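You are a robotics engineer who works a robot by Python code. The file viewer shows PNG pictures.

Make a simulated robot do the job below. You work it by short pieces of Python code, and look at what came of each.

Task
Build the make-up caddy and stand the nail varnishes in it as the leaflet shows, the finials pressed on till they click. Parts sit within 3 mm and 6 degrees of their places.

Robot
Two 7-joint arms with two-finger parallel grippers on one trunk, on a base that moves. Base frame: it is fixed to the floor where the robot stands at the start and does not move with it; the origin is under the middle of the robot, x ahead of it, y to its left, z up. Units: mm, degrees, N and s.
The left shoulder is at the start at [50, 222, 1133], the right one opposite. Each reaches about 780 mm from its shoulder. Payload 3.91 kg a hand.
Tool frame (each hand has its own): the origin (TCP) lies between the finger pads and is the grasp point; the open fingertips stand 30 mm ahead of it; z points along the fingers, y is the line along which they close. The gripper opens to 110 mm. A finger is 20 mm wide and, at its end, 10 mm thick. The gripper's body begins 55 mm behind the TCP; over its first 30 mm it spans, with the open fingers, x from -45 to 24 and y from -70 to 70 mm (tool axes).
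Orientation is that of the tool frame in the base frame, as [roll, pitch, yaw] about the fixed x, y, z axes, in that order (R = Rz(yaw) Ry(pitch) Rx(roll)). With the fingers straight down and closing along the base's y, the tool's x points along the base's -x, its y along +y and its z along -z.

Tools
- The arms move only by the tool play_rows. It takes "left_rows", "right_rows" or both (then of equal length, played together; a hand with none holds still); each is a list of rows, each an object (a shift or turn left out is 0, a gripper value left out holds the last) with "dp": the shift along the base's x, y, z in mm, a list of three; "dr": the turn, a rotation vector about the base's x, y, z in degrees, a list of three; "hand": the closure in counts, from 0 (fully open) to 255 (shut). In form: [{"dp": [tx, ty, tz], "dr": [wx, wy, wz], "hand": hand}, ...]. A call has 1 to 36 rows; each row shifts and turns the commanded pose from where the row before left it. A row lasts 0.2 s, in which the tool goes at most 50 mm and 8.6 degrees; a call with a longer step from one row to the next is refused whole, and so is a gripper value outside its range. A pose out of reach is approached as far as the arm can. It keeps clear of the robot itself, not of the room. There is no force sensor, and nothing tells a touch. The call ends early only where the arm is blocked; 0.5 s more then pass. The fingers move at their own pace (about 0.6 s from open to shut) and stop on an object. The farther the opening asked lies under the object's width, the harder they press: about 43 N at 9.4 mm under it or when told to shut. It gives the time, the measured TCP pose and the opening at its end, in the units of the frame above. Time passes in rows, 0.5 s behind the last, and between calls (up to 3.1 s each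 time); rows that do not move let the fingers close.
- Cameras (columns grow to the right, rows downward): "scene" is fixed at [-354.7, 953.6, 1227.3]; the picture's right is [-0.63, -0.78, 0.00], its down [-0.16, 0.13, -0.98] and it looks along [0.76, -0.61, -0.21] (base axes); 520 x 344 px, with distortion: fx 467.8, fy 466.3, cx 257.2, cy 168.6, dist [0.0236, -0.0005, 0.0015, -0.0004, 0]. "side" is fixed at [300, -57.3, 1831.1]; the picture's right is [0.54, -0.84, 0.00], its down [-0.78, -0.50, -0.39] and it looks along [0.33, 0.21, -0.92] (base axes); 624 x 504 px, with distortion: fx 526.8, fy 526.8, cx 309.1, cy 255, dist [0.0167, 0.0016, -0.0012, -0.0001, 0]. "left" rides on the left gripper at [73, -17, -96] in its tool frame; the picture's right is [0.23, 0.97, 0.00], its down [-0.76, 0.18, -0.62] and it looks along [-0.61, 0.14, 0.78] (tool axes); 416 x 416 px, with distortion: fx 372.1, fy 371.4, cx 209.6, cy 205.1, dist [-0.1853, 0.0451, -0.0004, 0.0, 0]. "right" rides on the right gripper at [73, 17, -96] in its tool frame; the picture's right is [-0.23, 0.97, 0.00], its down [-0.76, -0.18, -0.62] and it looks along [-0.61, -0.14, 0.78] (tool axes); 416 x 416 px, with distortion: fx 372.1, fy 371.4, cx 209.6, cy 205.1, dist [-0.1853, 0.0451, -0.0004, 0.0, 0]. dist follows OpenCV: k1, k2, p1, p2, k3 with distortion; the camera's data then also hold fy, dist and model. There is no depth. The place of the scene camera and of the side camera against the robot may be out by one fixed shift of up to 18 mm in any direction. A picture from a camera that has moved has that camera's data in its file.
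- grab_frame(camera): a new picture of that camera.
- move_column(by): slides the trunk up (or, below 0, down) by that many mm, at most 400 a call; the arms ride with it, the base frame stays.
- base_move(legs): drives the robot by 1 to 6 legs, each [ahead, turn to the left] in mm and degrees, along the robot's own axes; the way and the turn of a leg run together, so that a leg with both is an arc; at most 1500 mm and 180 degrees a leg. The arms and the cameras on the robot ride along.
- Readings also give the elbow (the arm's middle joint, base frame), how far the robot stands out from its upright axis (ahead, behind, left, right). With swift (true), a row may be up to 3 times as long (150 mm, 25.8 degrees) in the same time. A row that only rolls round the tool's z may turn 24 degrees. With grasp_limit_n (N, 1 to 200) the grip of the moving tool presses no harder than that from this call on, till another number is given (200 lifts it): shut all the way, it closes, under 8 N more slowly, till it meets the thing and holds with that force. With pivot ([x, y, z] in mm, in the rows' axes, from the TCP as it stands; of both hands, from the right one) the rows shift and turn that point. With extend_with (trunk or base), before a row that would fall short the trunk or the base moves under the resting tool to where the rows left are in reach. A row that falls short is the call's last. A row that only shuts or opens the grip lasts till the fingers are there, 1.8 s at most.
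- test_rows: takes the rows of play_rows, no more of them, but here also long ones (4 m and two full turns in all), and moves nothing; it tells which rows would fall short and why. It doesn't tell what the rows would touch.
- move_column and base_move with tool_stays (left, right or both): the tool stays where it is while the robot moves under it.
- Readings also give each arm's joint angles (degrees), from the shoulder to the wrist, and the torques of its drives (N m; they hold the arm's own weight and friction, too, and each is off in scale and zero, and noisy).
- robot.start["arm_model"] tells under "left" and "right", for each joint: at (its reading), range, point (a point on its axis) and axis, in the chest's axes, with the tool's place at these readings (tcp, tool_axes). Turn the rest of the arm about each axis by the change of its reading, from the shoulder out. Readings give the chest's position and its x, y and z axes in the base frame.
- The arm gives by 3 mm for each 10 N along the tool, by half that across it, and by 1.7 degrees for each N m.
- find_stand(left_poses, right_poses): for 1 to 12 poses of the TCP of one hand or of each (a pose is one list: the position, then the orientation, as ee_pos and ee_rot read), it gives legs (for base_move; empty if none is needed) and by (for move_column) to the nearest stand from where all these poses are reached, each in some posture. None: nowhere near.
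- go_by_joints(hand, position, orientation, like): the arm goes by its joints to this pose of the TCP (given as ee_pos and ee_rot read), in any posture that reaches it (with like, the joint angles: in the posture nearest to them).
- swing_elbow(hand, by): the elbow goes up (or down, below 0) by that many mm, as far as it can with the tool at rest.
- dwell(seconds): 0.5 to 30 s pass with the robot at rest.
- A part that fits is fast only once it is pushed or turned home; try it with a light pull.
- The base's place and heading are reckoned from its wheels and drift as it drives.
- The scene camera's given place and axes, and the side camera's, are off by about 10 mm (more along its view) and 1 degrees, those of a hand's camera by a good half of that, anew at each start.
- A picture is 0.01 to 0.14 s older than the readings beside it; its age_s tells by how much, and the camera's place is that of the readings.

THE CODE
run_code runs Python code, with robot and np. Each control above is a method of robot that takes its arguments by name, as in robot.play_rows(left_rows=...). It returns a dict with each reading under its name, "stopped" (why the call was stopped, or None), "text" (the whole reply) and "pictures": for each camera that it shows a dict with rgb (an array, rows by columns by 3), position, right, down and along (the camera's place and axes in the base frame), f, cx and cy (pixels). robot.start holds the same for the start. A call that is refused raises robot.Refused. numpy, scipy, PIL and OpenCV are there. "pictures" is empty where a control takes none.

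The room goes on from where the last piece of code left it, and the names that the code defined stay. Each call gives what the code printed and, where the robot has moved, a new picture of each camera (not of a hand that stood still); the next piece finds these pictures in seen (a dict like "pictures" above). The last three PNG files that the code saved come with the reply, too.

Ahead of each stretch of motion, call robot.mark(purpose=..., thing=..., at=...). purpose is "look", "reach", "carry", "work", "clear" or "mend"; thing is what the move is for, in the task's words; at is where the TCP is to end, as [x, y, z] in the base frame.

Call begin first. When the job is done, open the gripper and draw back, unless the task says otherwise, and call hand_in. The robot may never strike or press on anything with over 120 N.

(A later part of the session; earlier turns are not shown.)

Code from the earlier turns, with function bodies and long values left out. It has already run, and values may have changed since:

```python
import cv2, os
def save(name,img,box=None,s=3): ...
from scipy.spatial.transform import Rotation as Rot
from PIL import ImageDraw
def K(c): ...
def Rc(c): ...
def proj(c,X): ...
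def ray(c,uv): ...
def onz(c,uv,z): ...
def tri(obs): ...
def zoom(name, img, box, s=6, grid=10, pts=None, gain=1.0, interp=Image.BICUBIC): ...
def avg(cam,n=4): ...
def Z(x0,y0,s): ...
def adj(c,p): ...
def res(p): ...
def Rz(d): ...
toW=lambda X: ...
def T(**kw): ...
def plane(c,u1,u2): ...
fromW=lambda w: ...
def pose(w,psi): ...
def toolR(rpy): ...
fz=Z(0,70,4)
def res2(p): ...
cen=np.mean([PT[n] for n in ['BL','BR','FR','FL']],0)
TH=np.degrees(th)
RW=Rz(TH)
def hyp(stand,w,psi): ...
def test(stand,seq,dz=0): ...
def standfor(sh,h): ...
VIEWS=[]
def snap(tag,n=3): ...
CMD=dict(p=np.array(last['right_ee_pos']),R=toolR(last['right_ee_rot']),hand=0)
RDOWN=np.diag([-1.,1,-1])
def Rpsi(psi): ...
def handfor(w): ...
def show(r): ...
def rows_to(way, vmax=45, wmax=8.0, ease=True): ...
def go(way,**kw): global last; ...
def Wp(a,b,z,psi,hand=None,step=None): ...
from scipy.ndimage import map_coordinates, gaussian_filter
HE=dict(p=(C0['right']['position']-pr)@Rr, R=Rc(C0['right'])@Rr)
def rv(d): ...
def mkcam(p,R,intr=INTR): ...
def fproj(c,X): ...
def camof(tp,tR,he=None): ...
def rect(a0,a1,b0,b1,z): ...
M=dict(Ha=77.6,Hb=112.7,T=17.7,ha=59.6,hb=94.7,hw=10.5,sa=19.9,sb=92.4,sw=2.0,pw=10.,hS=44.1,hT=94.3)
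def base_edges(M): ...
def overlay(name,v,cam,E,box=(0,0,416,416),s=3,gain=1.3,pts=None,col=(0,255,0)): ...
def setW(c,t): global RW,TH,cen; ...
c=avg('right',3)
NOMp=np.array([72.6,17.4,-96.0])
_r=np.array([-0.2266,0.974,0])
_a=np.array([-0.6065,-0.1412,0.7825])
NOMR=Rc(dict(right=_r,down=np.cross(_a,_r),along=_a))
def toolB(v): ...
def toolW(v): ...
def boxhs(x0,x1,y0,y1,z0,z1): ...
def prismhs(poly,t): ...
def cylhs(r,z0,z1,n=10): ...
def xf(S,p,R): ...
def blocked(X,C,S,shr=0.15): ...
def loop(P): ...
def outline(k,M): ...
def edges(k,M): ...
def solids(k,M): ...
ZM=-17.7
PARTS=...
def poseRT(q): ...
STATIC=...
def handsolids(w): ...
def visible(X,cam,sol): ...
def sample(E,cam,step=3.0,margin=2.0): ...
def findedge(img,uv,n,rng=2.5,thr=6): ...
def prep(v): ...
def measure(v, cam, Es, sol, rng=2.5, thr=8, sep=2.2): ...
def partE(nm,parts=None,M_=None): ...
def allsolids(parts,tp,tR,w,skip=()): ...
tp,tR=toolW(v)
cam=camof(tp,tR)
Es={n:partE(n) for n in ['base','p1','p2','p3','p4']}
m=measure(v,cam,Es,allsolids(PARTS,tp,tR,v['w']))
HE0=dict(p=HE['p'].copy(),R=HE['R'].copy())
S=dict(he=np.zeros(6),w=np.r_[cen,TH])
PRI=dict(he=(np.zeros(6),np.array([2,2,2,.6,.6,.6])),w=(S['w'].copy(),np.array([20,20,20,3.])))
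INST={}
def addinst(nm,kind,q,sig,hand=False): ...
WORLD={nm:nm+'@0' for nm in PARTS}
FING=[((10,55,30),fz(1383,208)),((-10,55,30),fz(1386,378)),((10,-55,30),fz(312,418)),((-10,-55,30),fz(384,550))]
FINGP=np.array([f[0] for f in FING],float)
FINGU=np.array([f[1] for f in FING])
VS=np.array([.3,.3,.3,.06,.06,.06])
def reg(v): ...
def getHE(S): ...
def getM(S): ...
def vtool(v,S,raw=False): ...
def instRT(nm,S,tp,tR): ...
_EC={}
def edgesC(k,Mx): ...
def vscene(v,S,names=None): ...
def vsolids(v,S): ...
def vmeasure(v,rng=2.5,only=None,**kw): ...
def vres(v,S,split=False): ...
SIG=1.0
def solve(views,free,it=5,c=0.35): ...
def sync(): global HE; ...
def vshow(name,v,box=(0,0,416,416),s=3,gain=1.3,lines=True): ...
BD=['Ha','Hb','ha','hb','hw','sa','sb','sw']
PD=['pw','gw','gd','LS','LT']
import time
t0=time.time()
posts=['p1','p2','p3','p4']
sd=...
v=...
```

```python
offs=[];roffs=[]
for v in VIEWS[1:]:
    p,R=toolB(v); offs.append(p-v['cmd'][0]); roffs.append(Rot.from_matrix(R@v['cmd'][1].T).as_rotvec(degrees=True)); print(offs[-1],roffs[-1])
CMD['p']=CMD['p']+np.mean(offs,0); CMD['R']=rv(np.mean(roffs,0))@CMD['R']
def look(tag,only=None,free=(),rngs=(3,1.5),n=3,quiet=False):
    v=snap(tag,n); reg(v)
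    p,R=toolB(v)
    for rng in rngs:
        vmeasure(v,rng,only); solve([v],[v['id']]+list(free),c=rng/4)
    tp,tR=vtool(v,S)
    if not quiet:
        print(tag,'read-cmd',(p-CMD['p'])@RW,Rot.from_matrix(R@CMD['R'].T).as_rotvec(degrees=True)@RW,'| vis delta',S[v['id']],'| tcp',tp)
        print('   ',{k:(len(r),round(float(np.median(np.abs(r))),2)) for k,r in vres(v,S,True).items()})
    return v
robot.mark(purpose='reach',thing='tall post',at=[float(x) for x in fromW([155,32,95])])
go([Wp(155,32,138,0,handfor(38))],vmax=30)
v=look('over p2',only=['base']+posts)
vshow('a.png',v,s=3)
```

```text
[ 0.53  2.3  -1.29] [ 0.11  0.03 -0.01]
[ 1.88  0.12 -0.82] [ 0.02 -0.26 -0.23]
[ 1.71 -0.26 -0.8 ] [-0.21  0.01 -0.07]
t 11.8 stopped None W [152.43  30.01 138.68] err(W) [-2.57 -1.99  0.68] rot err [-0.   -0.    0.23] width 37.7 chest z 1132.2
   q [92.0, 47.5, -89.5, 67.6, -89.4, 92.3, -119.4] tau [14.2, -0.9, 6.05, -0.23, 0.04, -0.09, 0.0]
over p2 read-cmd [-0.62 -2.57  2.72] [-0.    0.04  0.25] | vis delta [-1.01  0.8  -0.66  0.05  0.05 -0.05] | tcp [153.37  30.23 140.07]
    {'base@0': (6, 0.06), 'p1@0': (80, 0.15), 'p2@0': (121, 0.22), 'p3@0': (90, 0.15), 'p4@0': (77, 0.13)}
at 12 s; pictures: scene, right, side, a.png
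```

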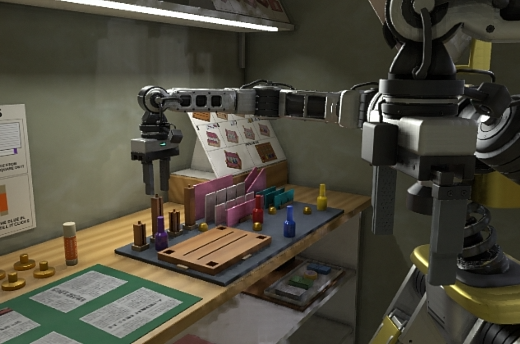

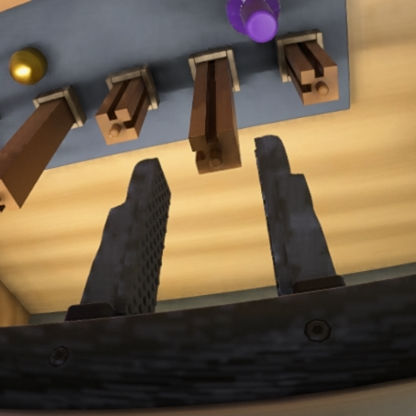

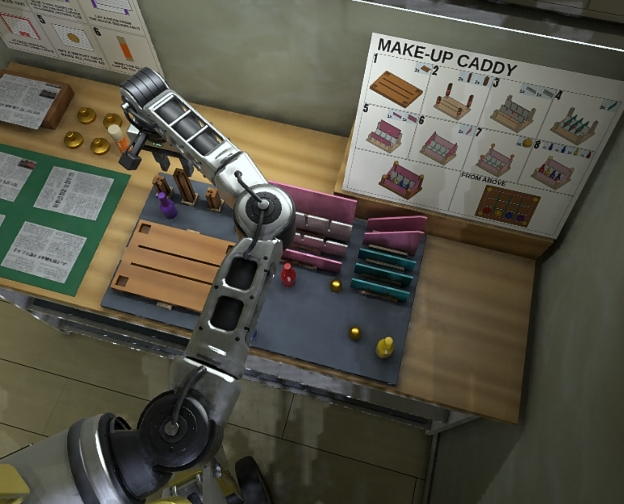

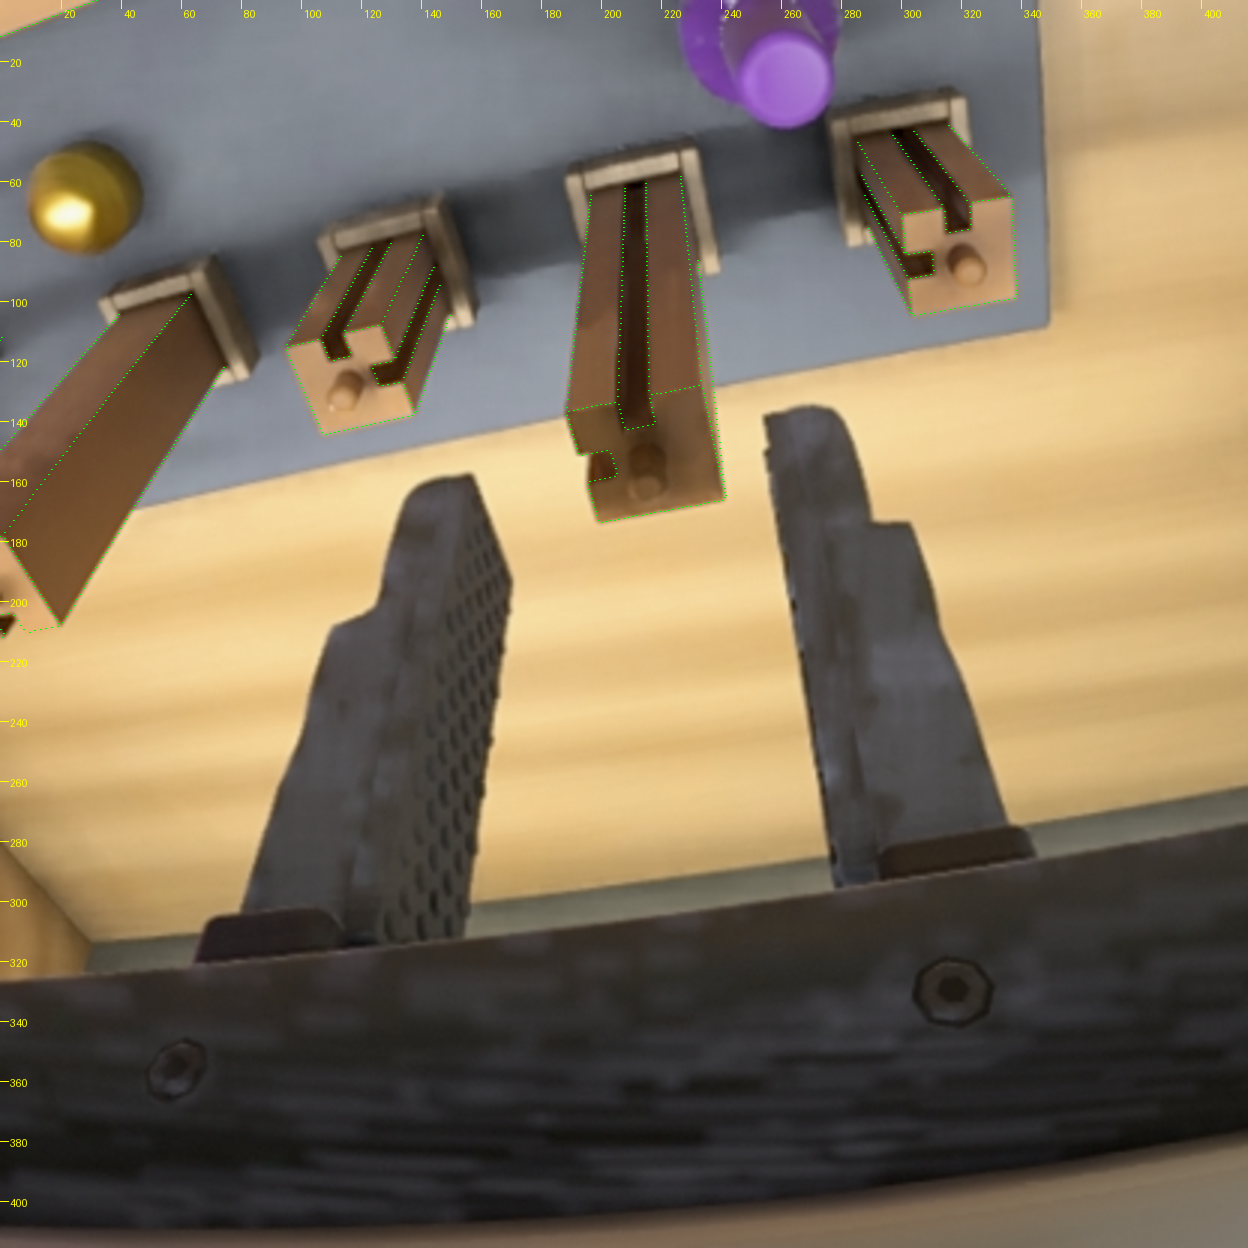

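```python
z3=Z(0,0,3)
FINGP=np.vstack([FINGP,[(10,-18.85,30),(-10,-18.85,30),(10,18.85,30)]]); FINGU=np.vstack([FINGU,[z3(472,474),z3(512,578),z3(764,415)]])
VS=np.array([.9,.9,.9,.1,.1,.1])
for v in VIEWS: PRI[v['id']]=(np.zeros(6),VS.copy())
for k,x in dict(Ha=78,Hb=113,ha=60,hb=95,sa=20).items(): S[k][0]=x; PRI[k]=(np.array([x*1.]),np.array([0.1]))
def refit(views=None,extra=(),rngs=(1.5,),only=None,remeasure=True):
    views=views or VIEWS
    for rng in rngs:
        if remeasure:
            for v in views: vmeasure(v,rng,only)
        sd=solve(views,['he','w']+list(extra)+[v['id'] for v in views],c=max(rng/4,0.35))
    sync(); return sd
sd=refit(extra=BD+PD+[p+'@0' for p in posts],only=['base']+posts,rngs=(2,1.5))
for k in sd: print(k,S[k],sd[k])
print(HE['p'],(fproj(camof(np.zeros(3),np.eye(3)),FINGP)-FINGU).round(1).tolist())
def report(views):
  for v in views:
    tp,tR=vtool(v,S); ro=lambda R:Rot.from_matrix(tR@(RW.T@R).T).as_rotvec(degrees=True)
    print(v['tag'].ljust(12),'vis-cmd',tp-toW(v['cmd'][0]),ro(v['cmd'][1]),'vis-ee',tp-toW(v['p']),ro(v['R']),'vis-cam',S[v['id']])
report(VIEWS)
```

```text
he [ 0.65  0.58  0.44  0.17 -0.32  0.1 ] [0.62 0.44 0.85 0.1  0.11 0.16]
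w [468.85 396.98 822.43  18.75] [0.72 0.61 0.99 0.16]
Ha [77.98] [0.07]
Hb [113.01] [0.08]
ha [60.01] [0.07]
hb [94.99] [0.08]
hw [10.46] [0.07]
sa [20.02] [0.05]
sb [92.71] [0.42]
sw [2.26] [0.04]
pw [9.85] [0.04]
gw [2.37] [0.05]
gd [4.81] [0.23]
LS [63.28] [0.53]
LT [113.21] [0.5]
p1@0 [155.15  90.04 -17.67  -0.03   0.     0.13] [0.52 0.25 0.28 0.22 0.28 0.49]
p2@0 [155.09  31.97 -17.61  -0.1    0.08   0.06] [0.64 0.19 0.28 0.14 0.26 0.35]
p3@0 [155.13 -26.1  -17.67  -0.02   0.   -90.08] [0.43 0.28 0.28 0.26 0.23 0.48]
p4@0 [155.22 -84.43 -17.75  -0.     0.07  89.97] [0.42 0.38 0.28 0.22 0.21 0.53]
v0 [ 0.42  0.22  0.04  0.02 -0.01  0.01] [0.73 0.76 0.81 0.09 0.09 0.09]
v1 [-0.16 -0.86  0.12 -0.03  0.01 -0.05] [0.51 0.61 0.59 0.08 0.08 0.07]
v2 [ 0.15  0.14  0.62  0.01 -0.02  0.03] [0.48 0.5  0.5  0.08 0.08 0.06]
v3 [ 0.23 -0.16 -0.15 -0.02  0.01  0.01] [0.49 0.52 0.49 0.08 0.09 0.06]
v4 [-0.64  0.66 -0.62  0.01  0.   -0.03] [0.51 0.65 0.55 0.08 0.09 0.08]
[ 80.84  19.75 -96.33] [[-0.0, -1.1], [-0.1, -0.3], [-0.4, -0.8], [0.5, 1.8], [1.2, -1.5], [2.2, 2.6], [-2.3, -0.4]]
stand        vis-cmd [-0.34 -0.8   0.51] [ 0.03 -0.07 -0.08] vis-ee [-0.34 -0.8   0.51] [ 0.03 -0.07 -0.08] vis-cam [ 0.42  0.22  0.04  0.02 -0.01  0.01]
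way1         vis-cmd [ 1.08  1.15 -1.18] [ 0.09  0.01 -0.06] vis-ee [-0.03  0.35 -0.57] [ 0.09  0.01 -0.07] vis-cam [-0.16 -0.86  0.12 -0.03  0.01 -0.05]
way2         vis-cmd [ 1.97 -0.36 -0.2 ] [-0.05 -0.28 -0.2 ] vis-ee [ 1.38  0.34 -0.04] [ 0.01  0.04 -0.01] vis-cam [ 0.15  0.14  0.62  0.01 -0.02  0.03]
way3         vis-cmd [ 1.76 -0.96 -0.96] [-0.21  0.09 -0.06] vis-ee [0.4  0.97 1.71] [-0.11 -0.01 -0.07] vis-cam [ 0.23 -0.16 -0.15 -0.02  0.01  0.01]
over p2      vis-cmd [-1.26 -1.91  2.11] [0.01 0.05 0.22] vis-ee [1.31 0.08 1.43] [ 0.01  0.05 -0.01] vis-cam [-0.64  0.66 -0.62  0.01  0.   -0.03]
at 12 s; pictures: none, as the robot has not moved
```

```python
OFF=dict(p=np.zeros(3),r=np.zeros(3))
def setoff(v):
    tp,tR=vtool(v,S); OFF['p']=tp-toW(v['cmd'][0]); OFF['r']=Rot.from_matrix(tR@(RW.T@v['cmd'][1]).T).as_rotvec(degrees=True)
def Wc(p,R,hand=None,step=None):
    # p,R: wanted true tool pose in W; R may be a heading
    if np.isscalar(R): R=Rz(R)@RDOWN
    t=(fromW(np.array(p,float)-OFF['p']),RW@rv(-OFF['r'])@R,hand)
    return t if step is None else t+(step,)
setoff(VIEWS[-1])
go([Wc([155.1,32,95.5],0)],vmax=20)
v=look('at p2',only=['base']+posts); report([v])
vshow('a.png',v,s=3)
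```

```text
t 12.8 stopped None W [153.13  31.9   95.37] err(W) [-3.23 -2.01  1.98] rot err [ 0.01 -0.05 -0.13] width 37.7 chest z 1132.2
   q [87.2, 46.9, -90.4, 66.8, -90.8, 87.1, -119.1] tau [14.33, -0.27, 6.12, -0.47, 0.07, -0.09, -0.13]
at p2 read-cmd [-1.89 -2.02  1.15] [ 0.05 -0.02 -0.2 ] | vis delta [-0.12  0.06 -0.08 -0.05  0.04  0.02] | tcp [154.35  31.95  94.46]
    {'base@0': (7, 0.06), 'p1@0': (121, 0.13), 'p2@0': (212, 0.2), 'p3@0': (127, 0.16), 'p4@0': (50, 0.07)}
at p2        vis-cmd [-2.01 -1.96  1.07] [ 0.01  0.02 -0.18] vis-ee [ 1.22  0.05 -0.9 ] [ 0.    0.07 -0.05] vis-cam [-0.12  0.06 -0.08 -0.05  0.04  0.02]
at 13 s; pictures: scene, right, side, a.png
```

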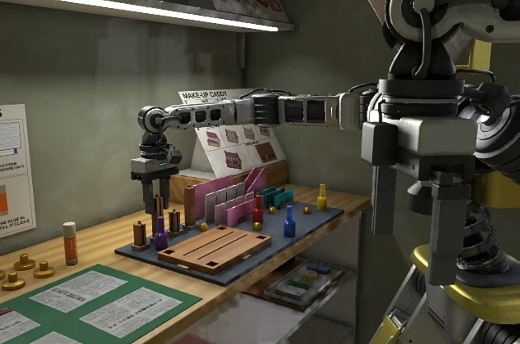

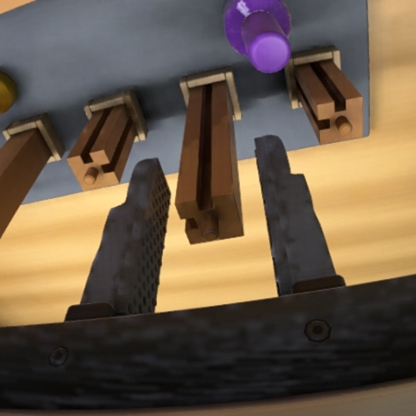

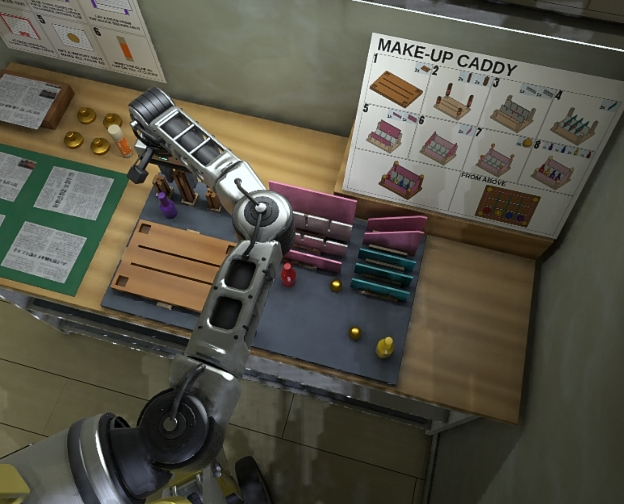

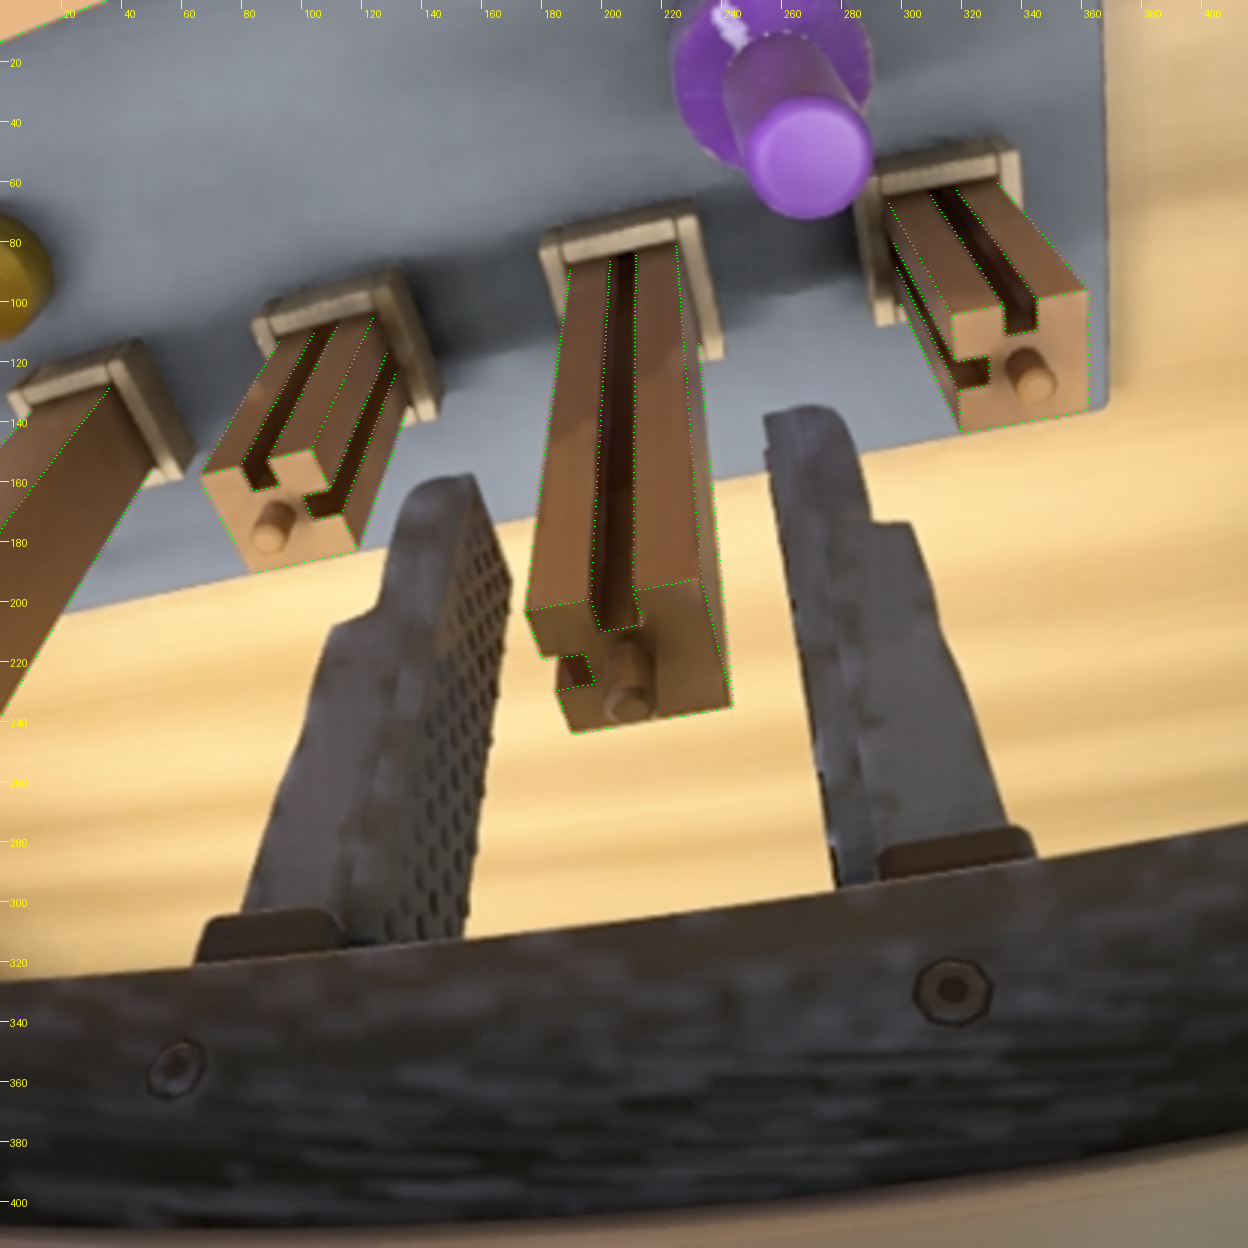

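```python
def hold(hand,n=1): return [(CMD['p'].copy(),CMD['R'].copy(),hand)]*n
def attach(nm,v,sig=(1,0.6,1,0.5,0.7,0.5),inst=None):
    tp,tR=vtool(v,S); src=WORLD[nm]; p,R=poseRT(S[src])
    q=np.r_[tR.T@(p-tp),Rot.from_matrix(tR.T@R).as_euler('xyz',degrees=True)]
    k=inst or nm+'@h'; addinst(k,INST[src]['kind'],q,sig,hand=True); WORLD[nm]=k; print('in hand',q); return k
def rel(dW,dpsi=0,hand=None,step=None):
    t=(CMD['p']+RW@np.array(dW,float),Rz(dpsi)@CMD['R'],hand); return t if step is None else t+(step,)
# posts also get their bottom edges once they are out of the cup
_edges=edges
def edges(k,M):
    E=_edges(k,M)
    if k in('LS','LT'):
        w,g,d=M['pw'],M['gw'],M['gd']
        E=np.concatenate([E,np.array(loop([(w,w,0),(-w,w,0),(-w,-w,0),(w,-w,0)])+[((x*w,y*w,0),(x*w,y*w,14)) for x in(1,-1) for y in(1,-1)],float)])
    return E
_EC.clear()
vg=VIEWS[-1]
go(hold(handfor(8)))
attach('p2',vg)
robot.mark(purpose='carry',thing='tall post',at=[float(x) for x in fromW([60,95,101])])
go([rel([0,0,20],step=20),rel([0,0,95],step=40)])
v=look('p2 lifted',only=['base']+posts,free=['p2@h']); report([v]); print(S['p2@h'])
vshow('a.png',v,s=3)
```

```text
t 13.3 stopped None W [153.73  31.48  95.27] err(W) [-2.63 -2.42  1.88] rot err [ 0.01 -0.05 -0.13] width 19.1 chest z 1132.1
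   q [87.3, 47.0, -90.3, 66.8, -90.8, 87.2, -119.1] tau [14.17, -0.73, 6.01, -0.32, 0.17, -0.03, -0.17]
in hand [ -0.69   0.03 112.07 179.9   -0.11 179.55]
t 14.4 stopped None W [153.2   33.67 189.57] err(W) [-3.16 -0.24  1.18] rot err [ 0.01 -0.05 -0.13] width 19.1 chest z 1132.1
   q [96.5, 45.8, -87.4, 65.0, -88.9, 98.5, -119.5] tau [14.13, -1.92, 5.67, -0.73, 0.09, 0.08, -0.16]
p2 lifted read-cmd [-3.31 -0.56  2.21] [-0.05 -0.05 -0.14] | vis delta [ 0.58  0.18 -0.61  0.01 -0.01 -0.  ] | tcp [153.62  33.53 189.99]
    {'base@0': (4, 0.05), 'p1@0': (52, 0.09), 'p2@h': (155, 0.21), 'p3@0': (67, 0.13), 'p4@0': (84, 0.14)}
p2 lifted    vis-cmd [-2.73 -0.38  1.6 ] [-0.04 -0.05 -0.14] vis-ee [ 0.42 -0.14  0.42] [-0.05  0.   -0.02] vis-cam [ 0.58  0.18 -0.61  0.01 -0.01 -0.  ]
[ -1.07   0.23 112.07 180.16   0.31 179.59]
at 14 s; pictures: scene, right, side, a.png
```

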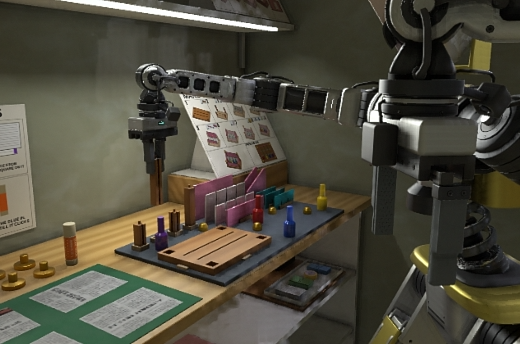

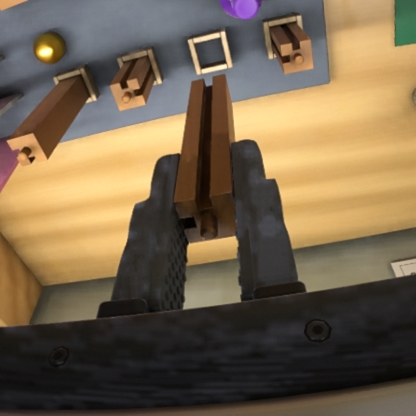

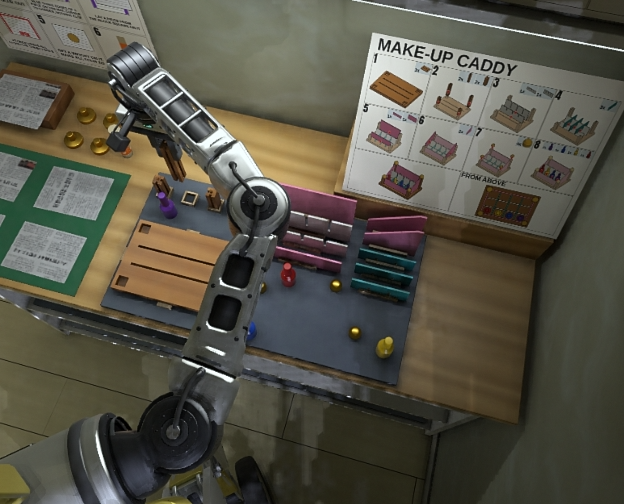

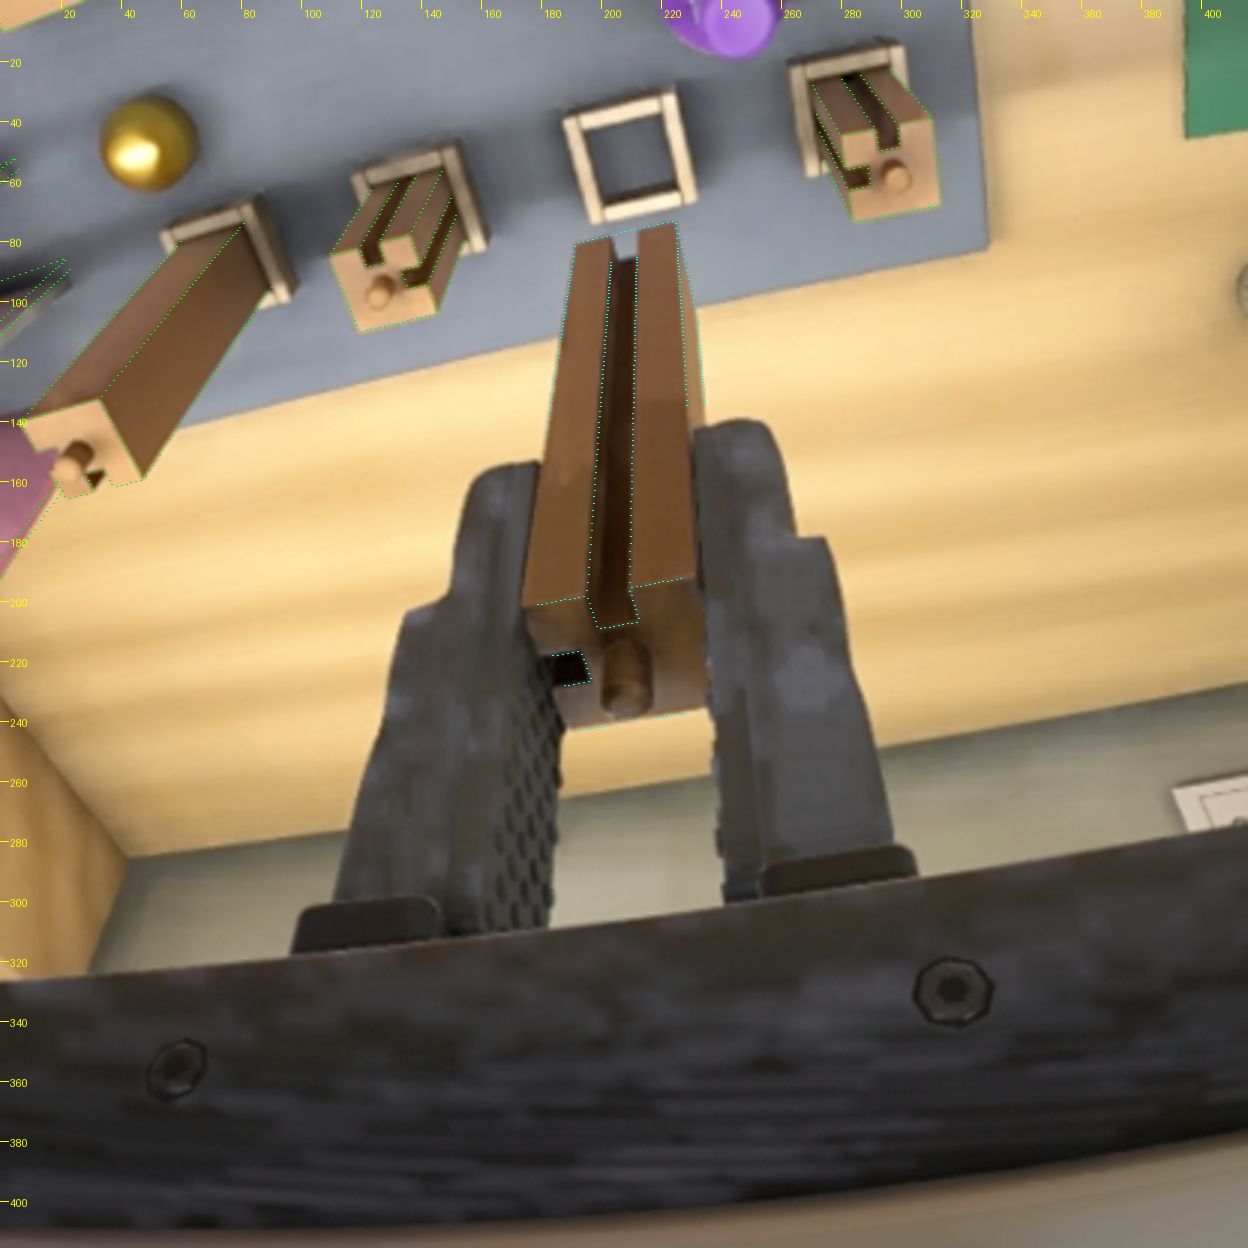

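```python
def toolfor(nm,q):
    ph,Rh=poseRT(S[WORLD[nm]]); p,R=poseRT(np.array(q,float)); Rt=R@Rh.T; return p-Rt@ph,Rt
def Pc(nm,a,b,z,yaw,hand=None,step=None,tilt=(0,0)):
    p,R=toolfor(nm,[a,b,z,tilt[0],tilt[1],yaw]); return Wc(p,R,hand,step)
def partpose(nm,v):
    tp,tR=vtool(v,S); p,R=instRT(v['inst'][nm],S,tp,tR); return np.r_[p,Rot.from_matrix(R).as_euler('xyz',degrees=True)]
setoff(v); OFF['p']*=0.5
go([Pc('p2',72,87,72,0,step=40),Pc('p2',60,95,35,0,step=40),Pc('p2',60,95,6,0,step=18)])
v=look('p2 hover',only=['base']+posts,free=['p2@h']); report([v]); print(S['p2@h'],'post at',partpose('p2',v))
vshow('a.png',v,(100,0,330,200),6)
```

```text
t 16.0 stopped None W [ 59.33  94.67 118.17] err(W) [-1.57 -0.6   0.89] rot err [ 0.12  0.04 -0.08] width 19.1 chest z 1131.6
   q [90.2, 42.8, -90.6, 83.2, -89.4, 89.6, -98.5] tau [13.8, -1.08, 6.65, -0.79, 0.07, -0.1, -0.17]
p2 hover read-cmd [-1.13 -0.93  0.08] [ 0.26  0.01 -0.16] | vis delta [-0.88  0.27  0.17 -0.02  0.03  0.03] | tcp [ 58.88  94.62 117.53]
    {'base@0': (218, 0.07), 'p1@0': (9, 0.16), 'p2@h': (144, 0.19), 'p3@0': (103, 0.11), 'p4@0': (47, 0.11)}
p2 hover     vis-cmd [-2.02 -0.65  0.25] [ 0.24  0.04 -0.13] vis-ee [-0.44 -0.05 -0.64] [ 0.12 -0.   -0.05] vis-cam [-0.88  0.27  0.17 -0.02  0.03  0.03]
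[ -0.77   0.26 111.92 180.15   0.28 179.58] post at [58.88 95.12  5.61  0.28  0.12  0.02]
at 16 s; pictures: scene, right, side, a.png
```

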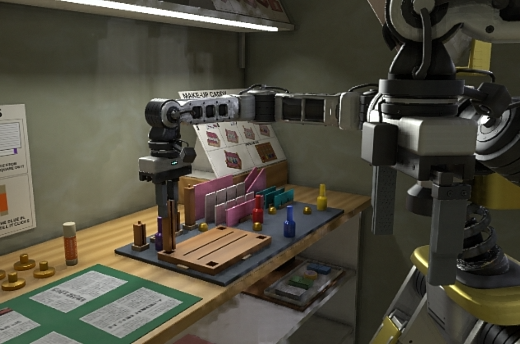

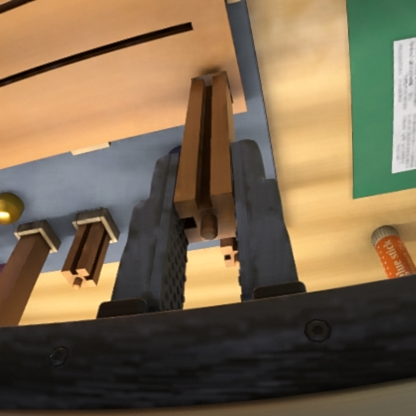

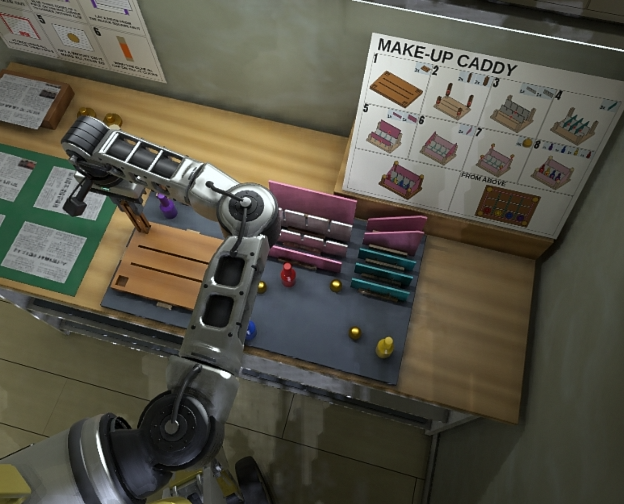

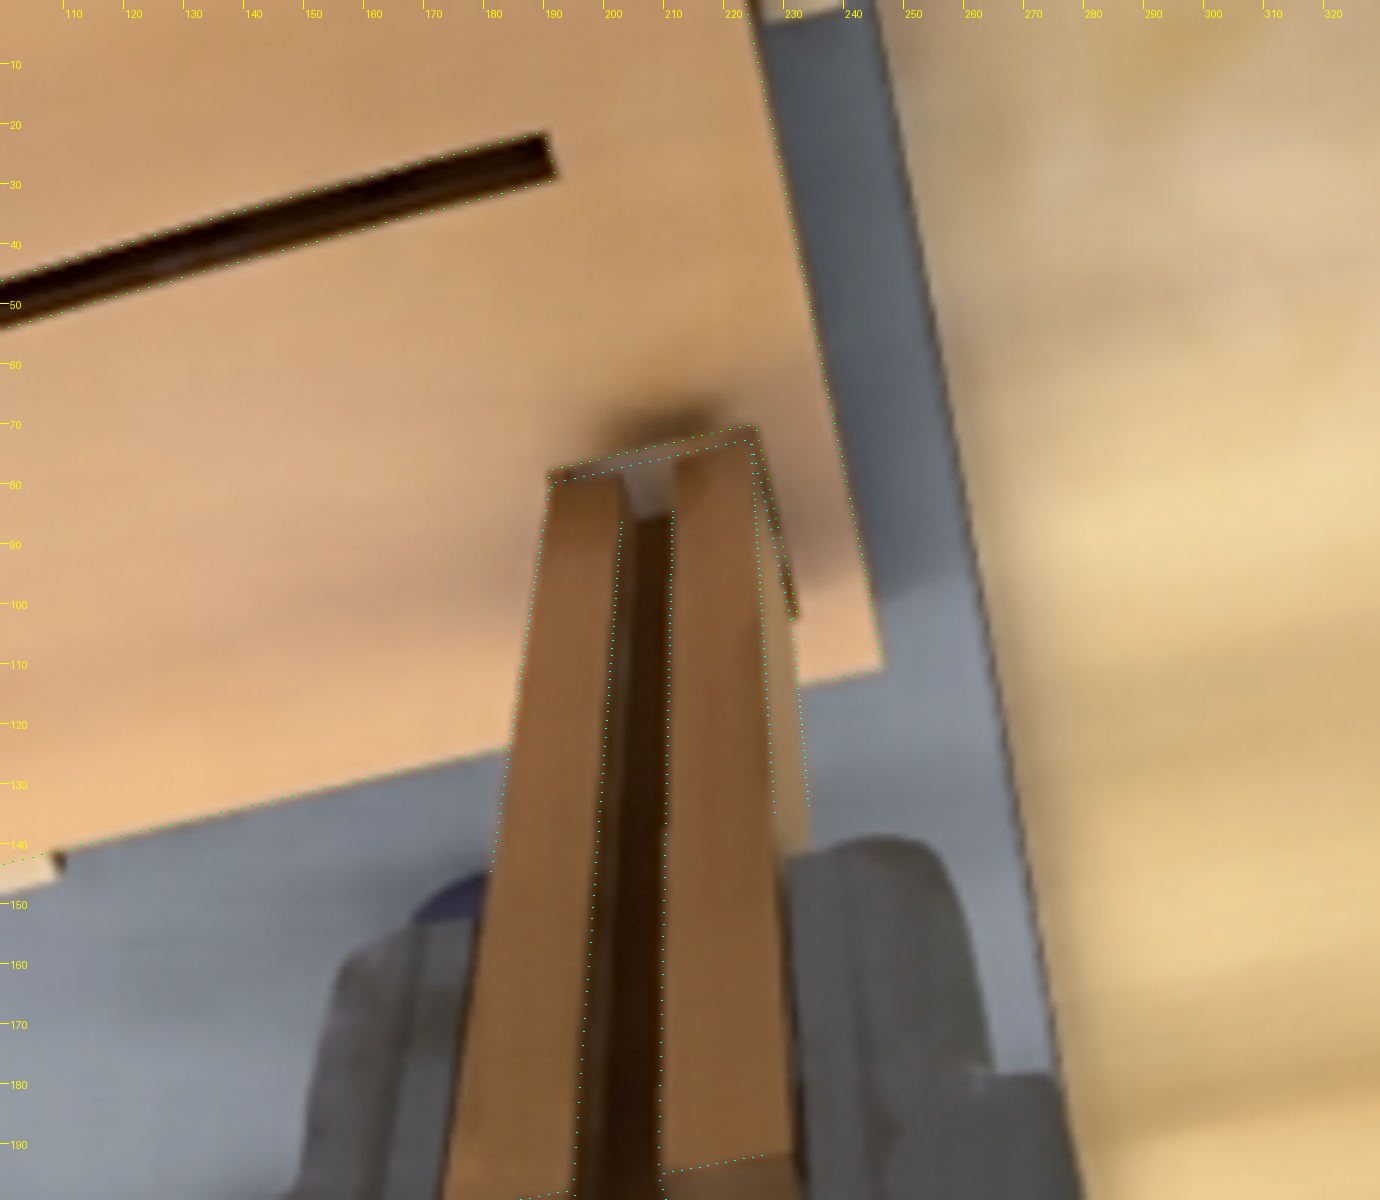

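```python
sd=refit(extra=BD+PD+[p+'@0' for p in posts]+['p2@h'],only=['base']+posts)
print(HE['p'],S['he'],S['w'],S['p2@h'],sd['p2@h'],M['LT'],M['LS'],M['pw']); print('post at',partpose('p2',v))
def nudge(nm,v,a,b,z,yaw=None,step=None,level=False):
    # shift (and turn) the command so the held part's origin goes to a,b,z
    q=partpose(nm,v); tp,tR=vtool(v,S)
    dR=np.eye(3)
    if yaw is not None:
        if level: dR=Rz(yaw)@poseRT(q)[1].T
        else: dR=Rz((yaw-q[5]+180)%360-180)
    newtp=np.array([a,b,z],float)+dR@(tp-q[:3])
    t=(v['cmd'][0]+RW@(newtp-tp),RW@dR@RW.T@v['cmd'][1],None); return t if step is None else t+(step,)
robot.mark(purpose='carry',thing='tall post',at=[float(x) for x in fromW([60,95,101])])
go([nudge('p2',v,60,95,1.5)])
v=look('p2 low',only=['base']+posts); report([v]); print('post at',partpose('p2',v))
vshow('a.png',v,(160,40,270,140),10)
```

```text
[ 80.87  19.8  -96.33] [ 0.68  0.63  0.44  0.2  -0.32  0.12] [468.93 396.87 822.53  18.72] [ -1.01   0.15 112.   180.15   0.35 179.51] [0.48 0.3  0.7  0.12 0.24 0.32] 113.18084889346387 63.30983940213286 9.853089674178063
post at [59.17 95.08  5.48  0.28  0.05  0.11]
t 16.7 stopped None W [ 59.6   94.6  113.87] err(W) [-2.06 -0.74  0.67] rot err [ 0.12  0.04 -0.08] width 19.1 chest z 1131.6
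   q [89.9, 42.6, -90.7, 82.8, -89.6, 89.3, -98.8] tau [13.82, -1.11, 6.49, -0.36, 0.07, -0.08, -0.1]
p2 low read-cmd [-1.22 -0.6  -0.25] [ 0.11 -0.02 -0.08] | vis delta [-0.34  0.54  0.98  0.01  0.   -0.05] | tcp [ 60.1   95.29 113.92]
    {'base@0': (217, 0.08), 'p1@0': (11, 0.12), 'p2@h': (146, 0.12), 'p3@0': (103, 0.1), 'p4@0': (46, 0.12)}
p2 low       vis-cmd [-1.56 -0.06  0.72] [ 0.12 -0.02 -0.13] vis-ee [0.5  0.68 0.05] [-0.   -0.06 -0.05] vis-cam [-0.34  0.54  0.98  0.01  0.   -0.05]
post at [60.44 95.43  1.92  0.15 -0.    0.12]
at 17 s; pictures: scene, right, side, a.png
```

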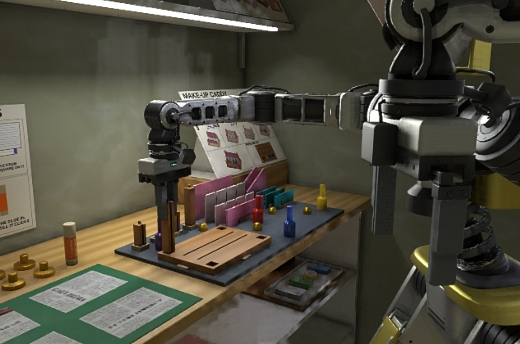

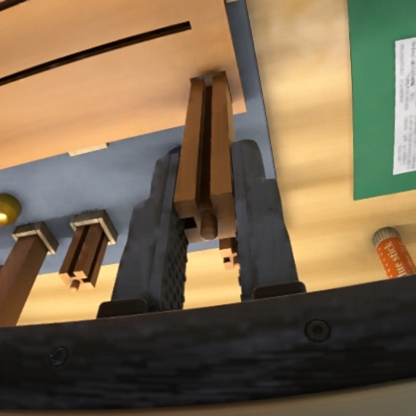

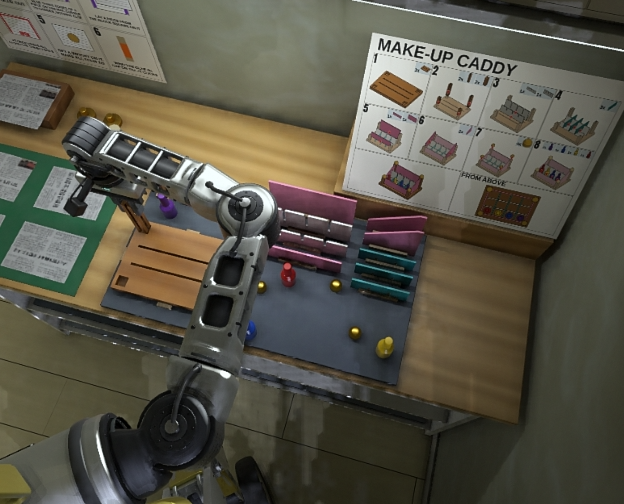

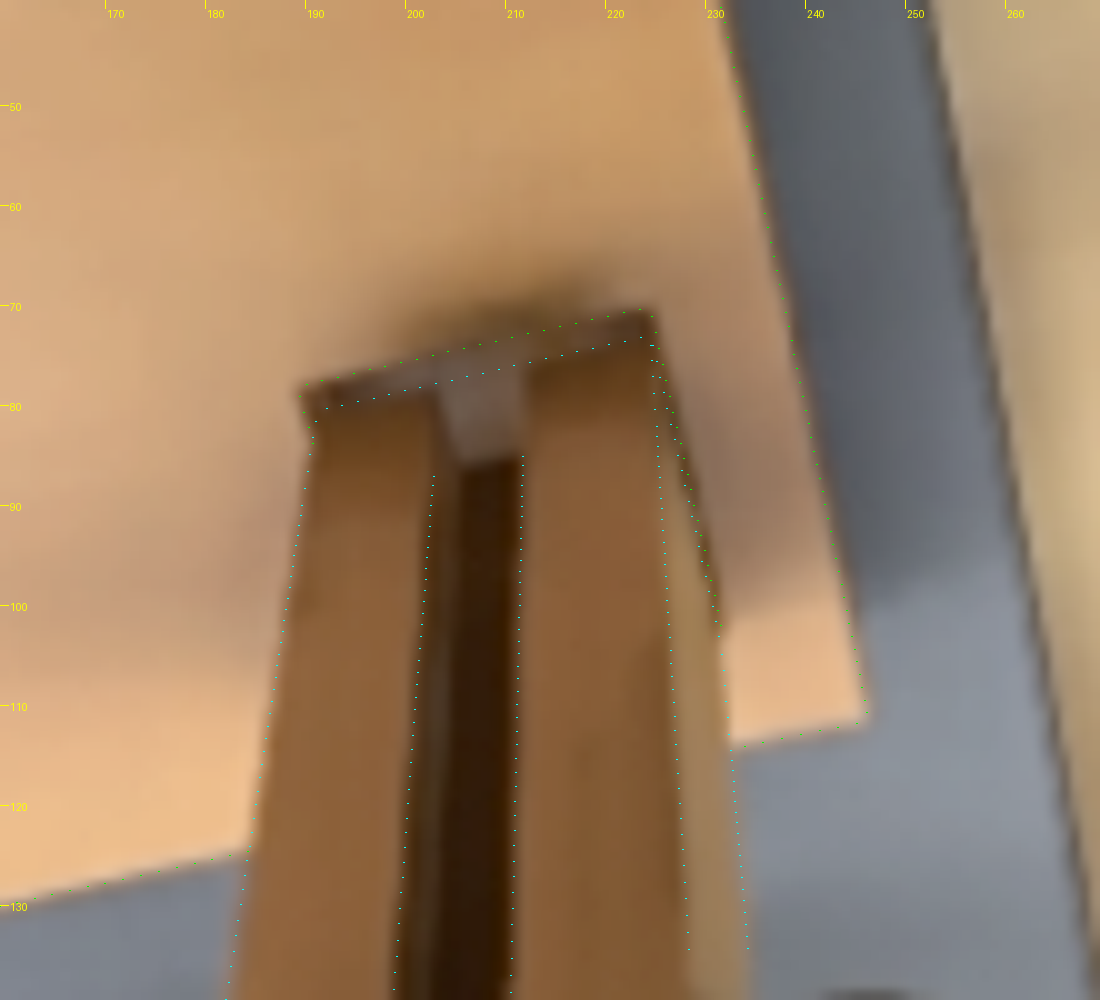

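```python
u=VIEWS[1]; tp,tR,cam,_=vscene(u,S,[]); img=prep(u)
for (a,b) in((-60,95),(-60,-95)):
    zs=np.arange(1,-20,-0.5); X=np.c_[np.full(len(zs),a+10.5),np.full(len(zs),b),zs]; uv=fproj(cam,X)
    print([ (z,int(g)) for z,g in zip(zs,map_coordinates(img[...,1],[uv[:,1],uv[:,0]],order=1))][10:])
n1=nudge('p2',v,60,95,1.2); n2=nudge('p2',v,60,95,-4,step=3)
go([n1,n2])
v=look('p2 in',only=['base']+posts); report([v]); print('post at',partpose('p2',v))
vshow('a.png',v,(160,40,270,140),10)
```

```text
[(np.float64(-4.0), 27), (np.float64(-4.5), 28), (np.float64(-5.0), 29), (np.float64(-5.5), 30), (np.float64(-6.0), 30), (np.float64(-6.5), 30), (np.float64(-7.0), 29), (np.float64(-7.5), 29), (np.float64(-8.0), 28), (np.float64(-8.5), 27), (np.float64(-9.0), 26), (np.float64(-9.5), 25), (np.float64(-10.0), 27), (np.float64(-10.5), 31), (np.float64(-11.0), 35), (np.float64(-11.5), 39), (np.float64(-12.0), 42), (np.float64(-12.5), 45), (np.float64(-13.0), 48), (np.float64(-13.5), 51), (np.float64(-14.0), 53), (np.float64(-14.5), 55), (np.float64(-15.0), 57), (np.float64(-15.5), 58), (np.float64(-16.0), 60), (np.float64(-16.5), 63), (np.float64(-17.0), 66), (np.float64(-17.5), 68), (np.float64(-18.0), 71), (np.float64(-18.5), 75), (np.float64(-19.0), 79), (np.float64(-19.5), 83)]
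[(np.float64(-4.0), 19), (np.float64(-4.5), 19), (np.float64(-5.0), 20), (np.float64(-5.5), 21), (np.float64(-6.0), 22), (np.float64(-6.5), 22), (np.float64(-7.0), 22), (np.float64(-7.5), 21), (np.float64(-8.0), 20), (np.float64(-8.5), 20), (np.float64(-9.0), 20), (np.float64(-9.5), 21), (np.float64(-10.0), 22), (np.float64(-10.5), 22), (np.float64(-11.0), 25), (np.float64(-11.5), 28), (np.float64(-12.0), 31), (np.float64(-12.5), 34), (np.float64(-13.0), 37), (np.float64(-13.5), 40), (np.float64(-14.0), 42), (np.float64(-14.5), 44), (np.float64(-15.0), 47), (np.float64(-15.5), 50), (np.float64(-16.0), 53), (np.float64(-16.5), 57), (np.float64(-17.0), 60), (np.float64(-17.5), 66), (np.float64(-18.0), 71), (np.float64(-18.5), 77), (np.float64(-19.0), 82), (np.float64(-19.5), 87)]
t 17.7 stopped None W [ 59.18  94.01 107.97] err(W) [-2.03 -0.91  0.69] rot err [ 0.12  0.04 -0.18] width 19.1 chest z 1131.6
   q [89.3, 42.8, -90.9, 83.0, -89.9, 88.6, -98.7] tau [13.79, -1.15, 6.5, -0.18, 0.09, -0.01, -0.11]
p2 in read-cmd [-1.56 -1.7   0.3 ] [ 0.13 -0.06 -0.13] | vis delta [-0.06  1.35  0.51  0.04  0.01 -0.03] | tcp [ 59.59  94.57 108.1 ]
    {'base@0': (228, 0.08), 'p1@0': (11, 0.16), 'p2@h': (138, 0.11), 'p3@0': (106, 0.12), 'p4@0': (43, 0.12)}
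p2 in        vis-cmd [-1.62 -0.35  0.82] [ 0.17 -0.05 -0.16] vis-ee [0.41 0.56 0.13] [ 0.05 -0.09  0.03] vis-cam [-0.06  1.35  0.51  0.04  0.01 -0.03]
post at [59.99 94.81 -3.9   0.2  -0.03  0.09]
at 18 s; pictures: scene, right, side, a.png
```

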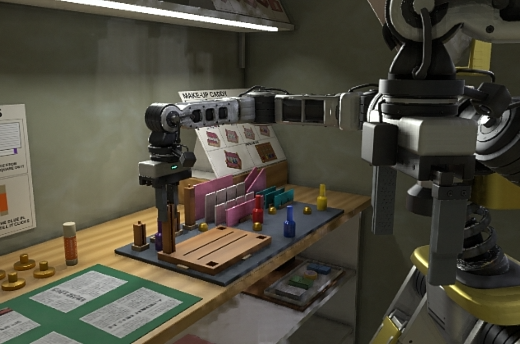

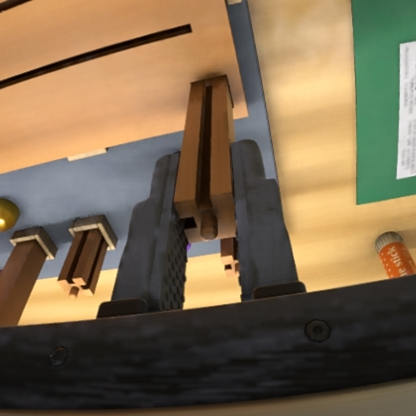

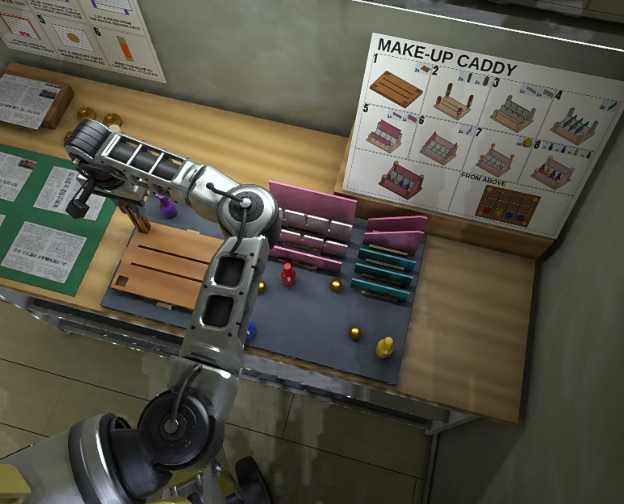

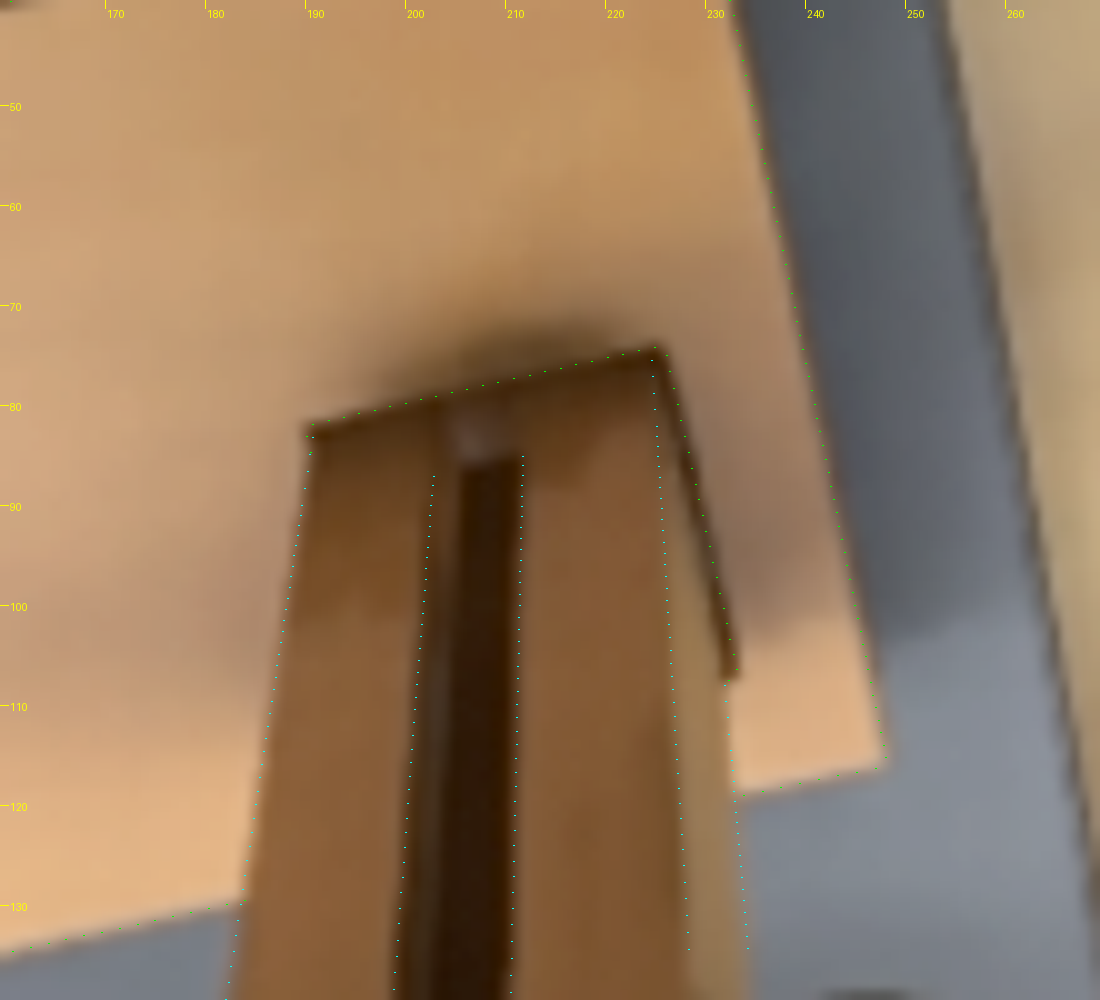

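```python
robot.mark(purpose='work',thing='tall post',at=[float(x) for x in fromW([60,95,100])])
go([nudge('p2',v,60,95,-15,step=4)])
v=look('p2 home',only=['base']+posts,rngs=(4,2,1.5)); report([v]); print('post at',partpose('p2',v))
print({k:np.round(np.median(r),2) for k,r in vres(v,S,True).items()})
vshow('a.png',v,(140,50,290,260),6)
```

```text
t 18.6 stopped None W [ 59.69  93.94 100.47] err(W) [-1.53 -1.17  4.29] rot err [ 0.22 -0.06 -0.08] width 19.1 chest z 1131.7
   q [88.5, 42.6, -91.2, 82.7, -90.5, 87.8, -98.7] tau [11.53, -1.89, 4.47, -0.78, 0.06, -0.27, -0.05]
p2 home read-cmd [-1.91 -0.84  4.1 ] [ 0.05 -0.12 -0.14] | vis delta [ 0.19  0.67  0.03  0.04  0.   -0.01] | tcp [ 59.51  94.93 100.32]
    {'base@0': (223, 0.07), 'p1@0': (13, 0.16), 'p2@h': (135, 0.15), 'p3@0': (107, 0.11), 'p4@0': (40, 0.12)}
p2 home      vis-cmd [-1.71 -0.18  4.13] [ 0.08 -0.12 -0.15] vis-ee [-0.18  0.99 -0.16] [-0.14 -0.06 -0.07] vis-cam [ 0.19  0.67  0.03  0.04  0.   -0.01]
post at [ 60.04  95.01 -11.69   0.11  -0.1    0.1 ]
{'base@0': np.float64(-0.04), 'p1@0': np.float64(0.1), 'p2@h': np.float64(-0.06), 'p3@0': np.float64(-0.03), 'p4@0': np.float64(-0.03)}
at 19 s; pictures: scene, right, side, a.png
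```

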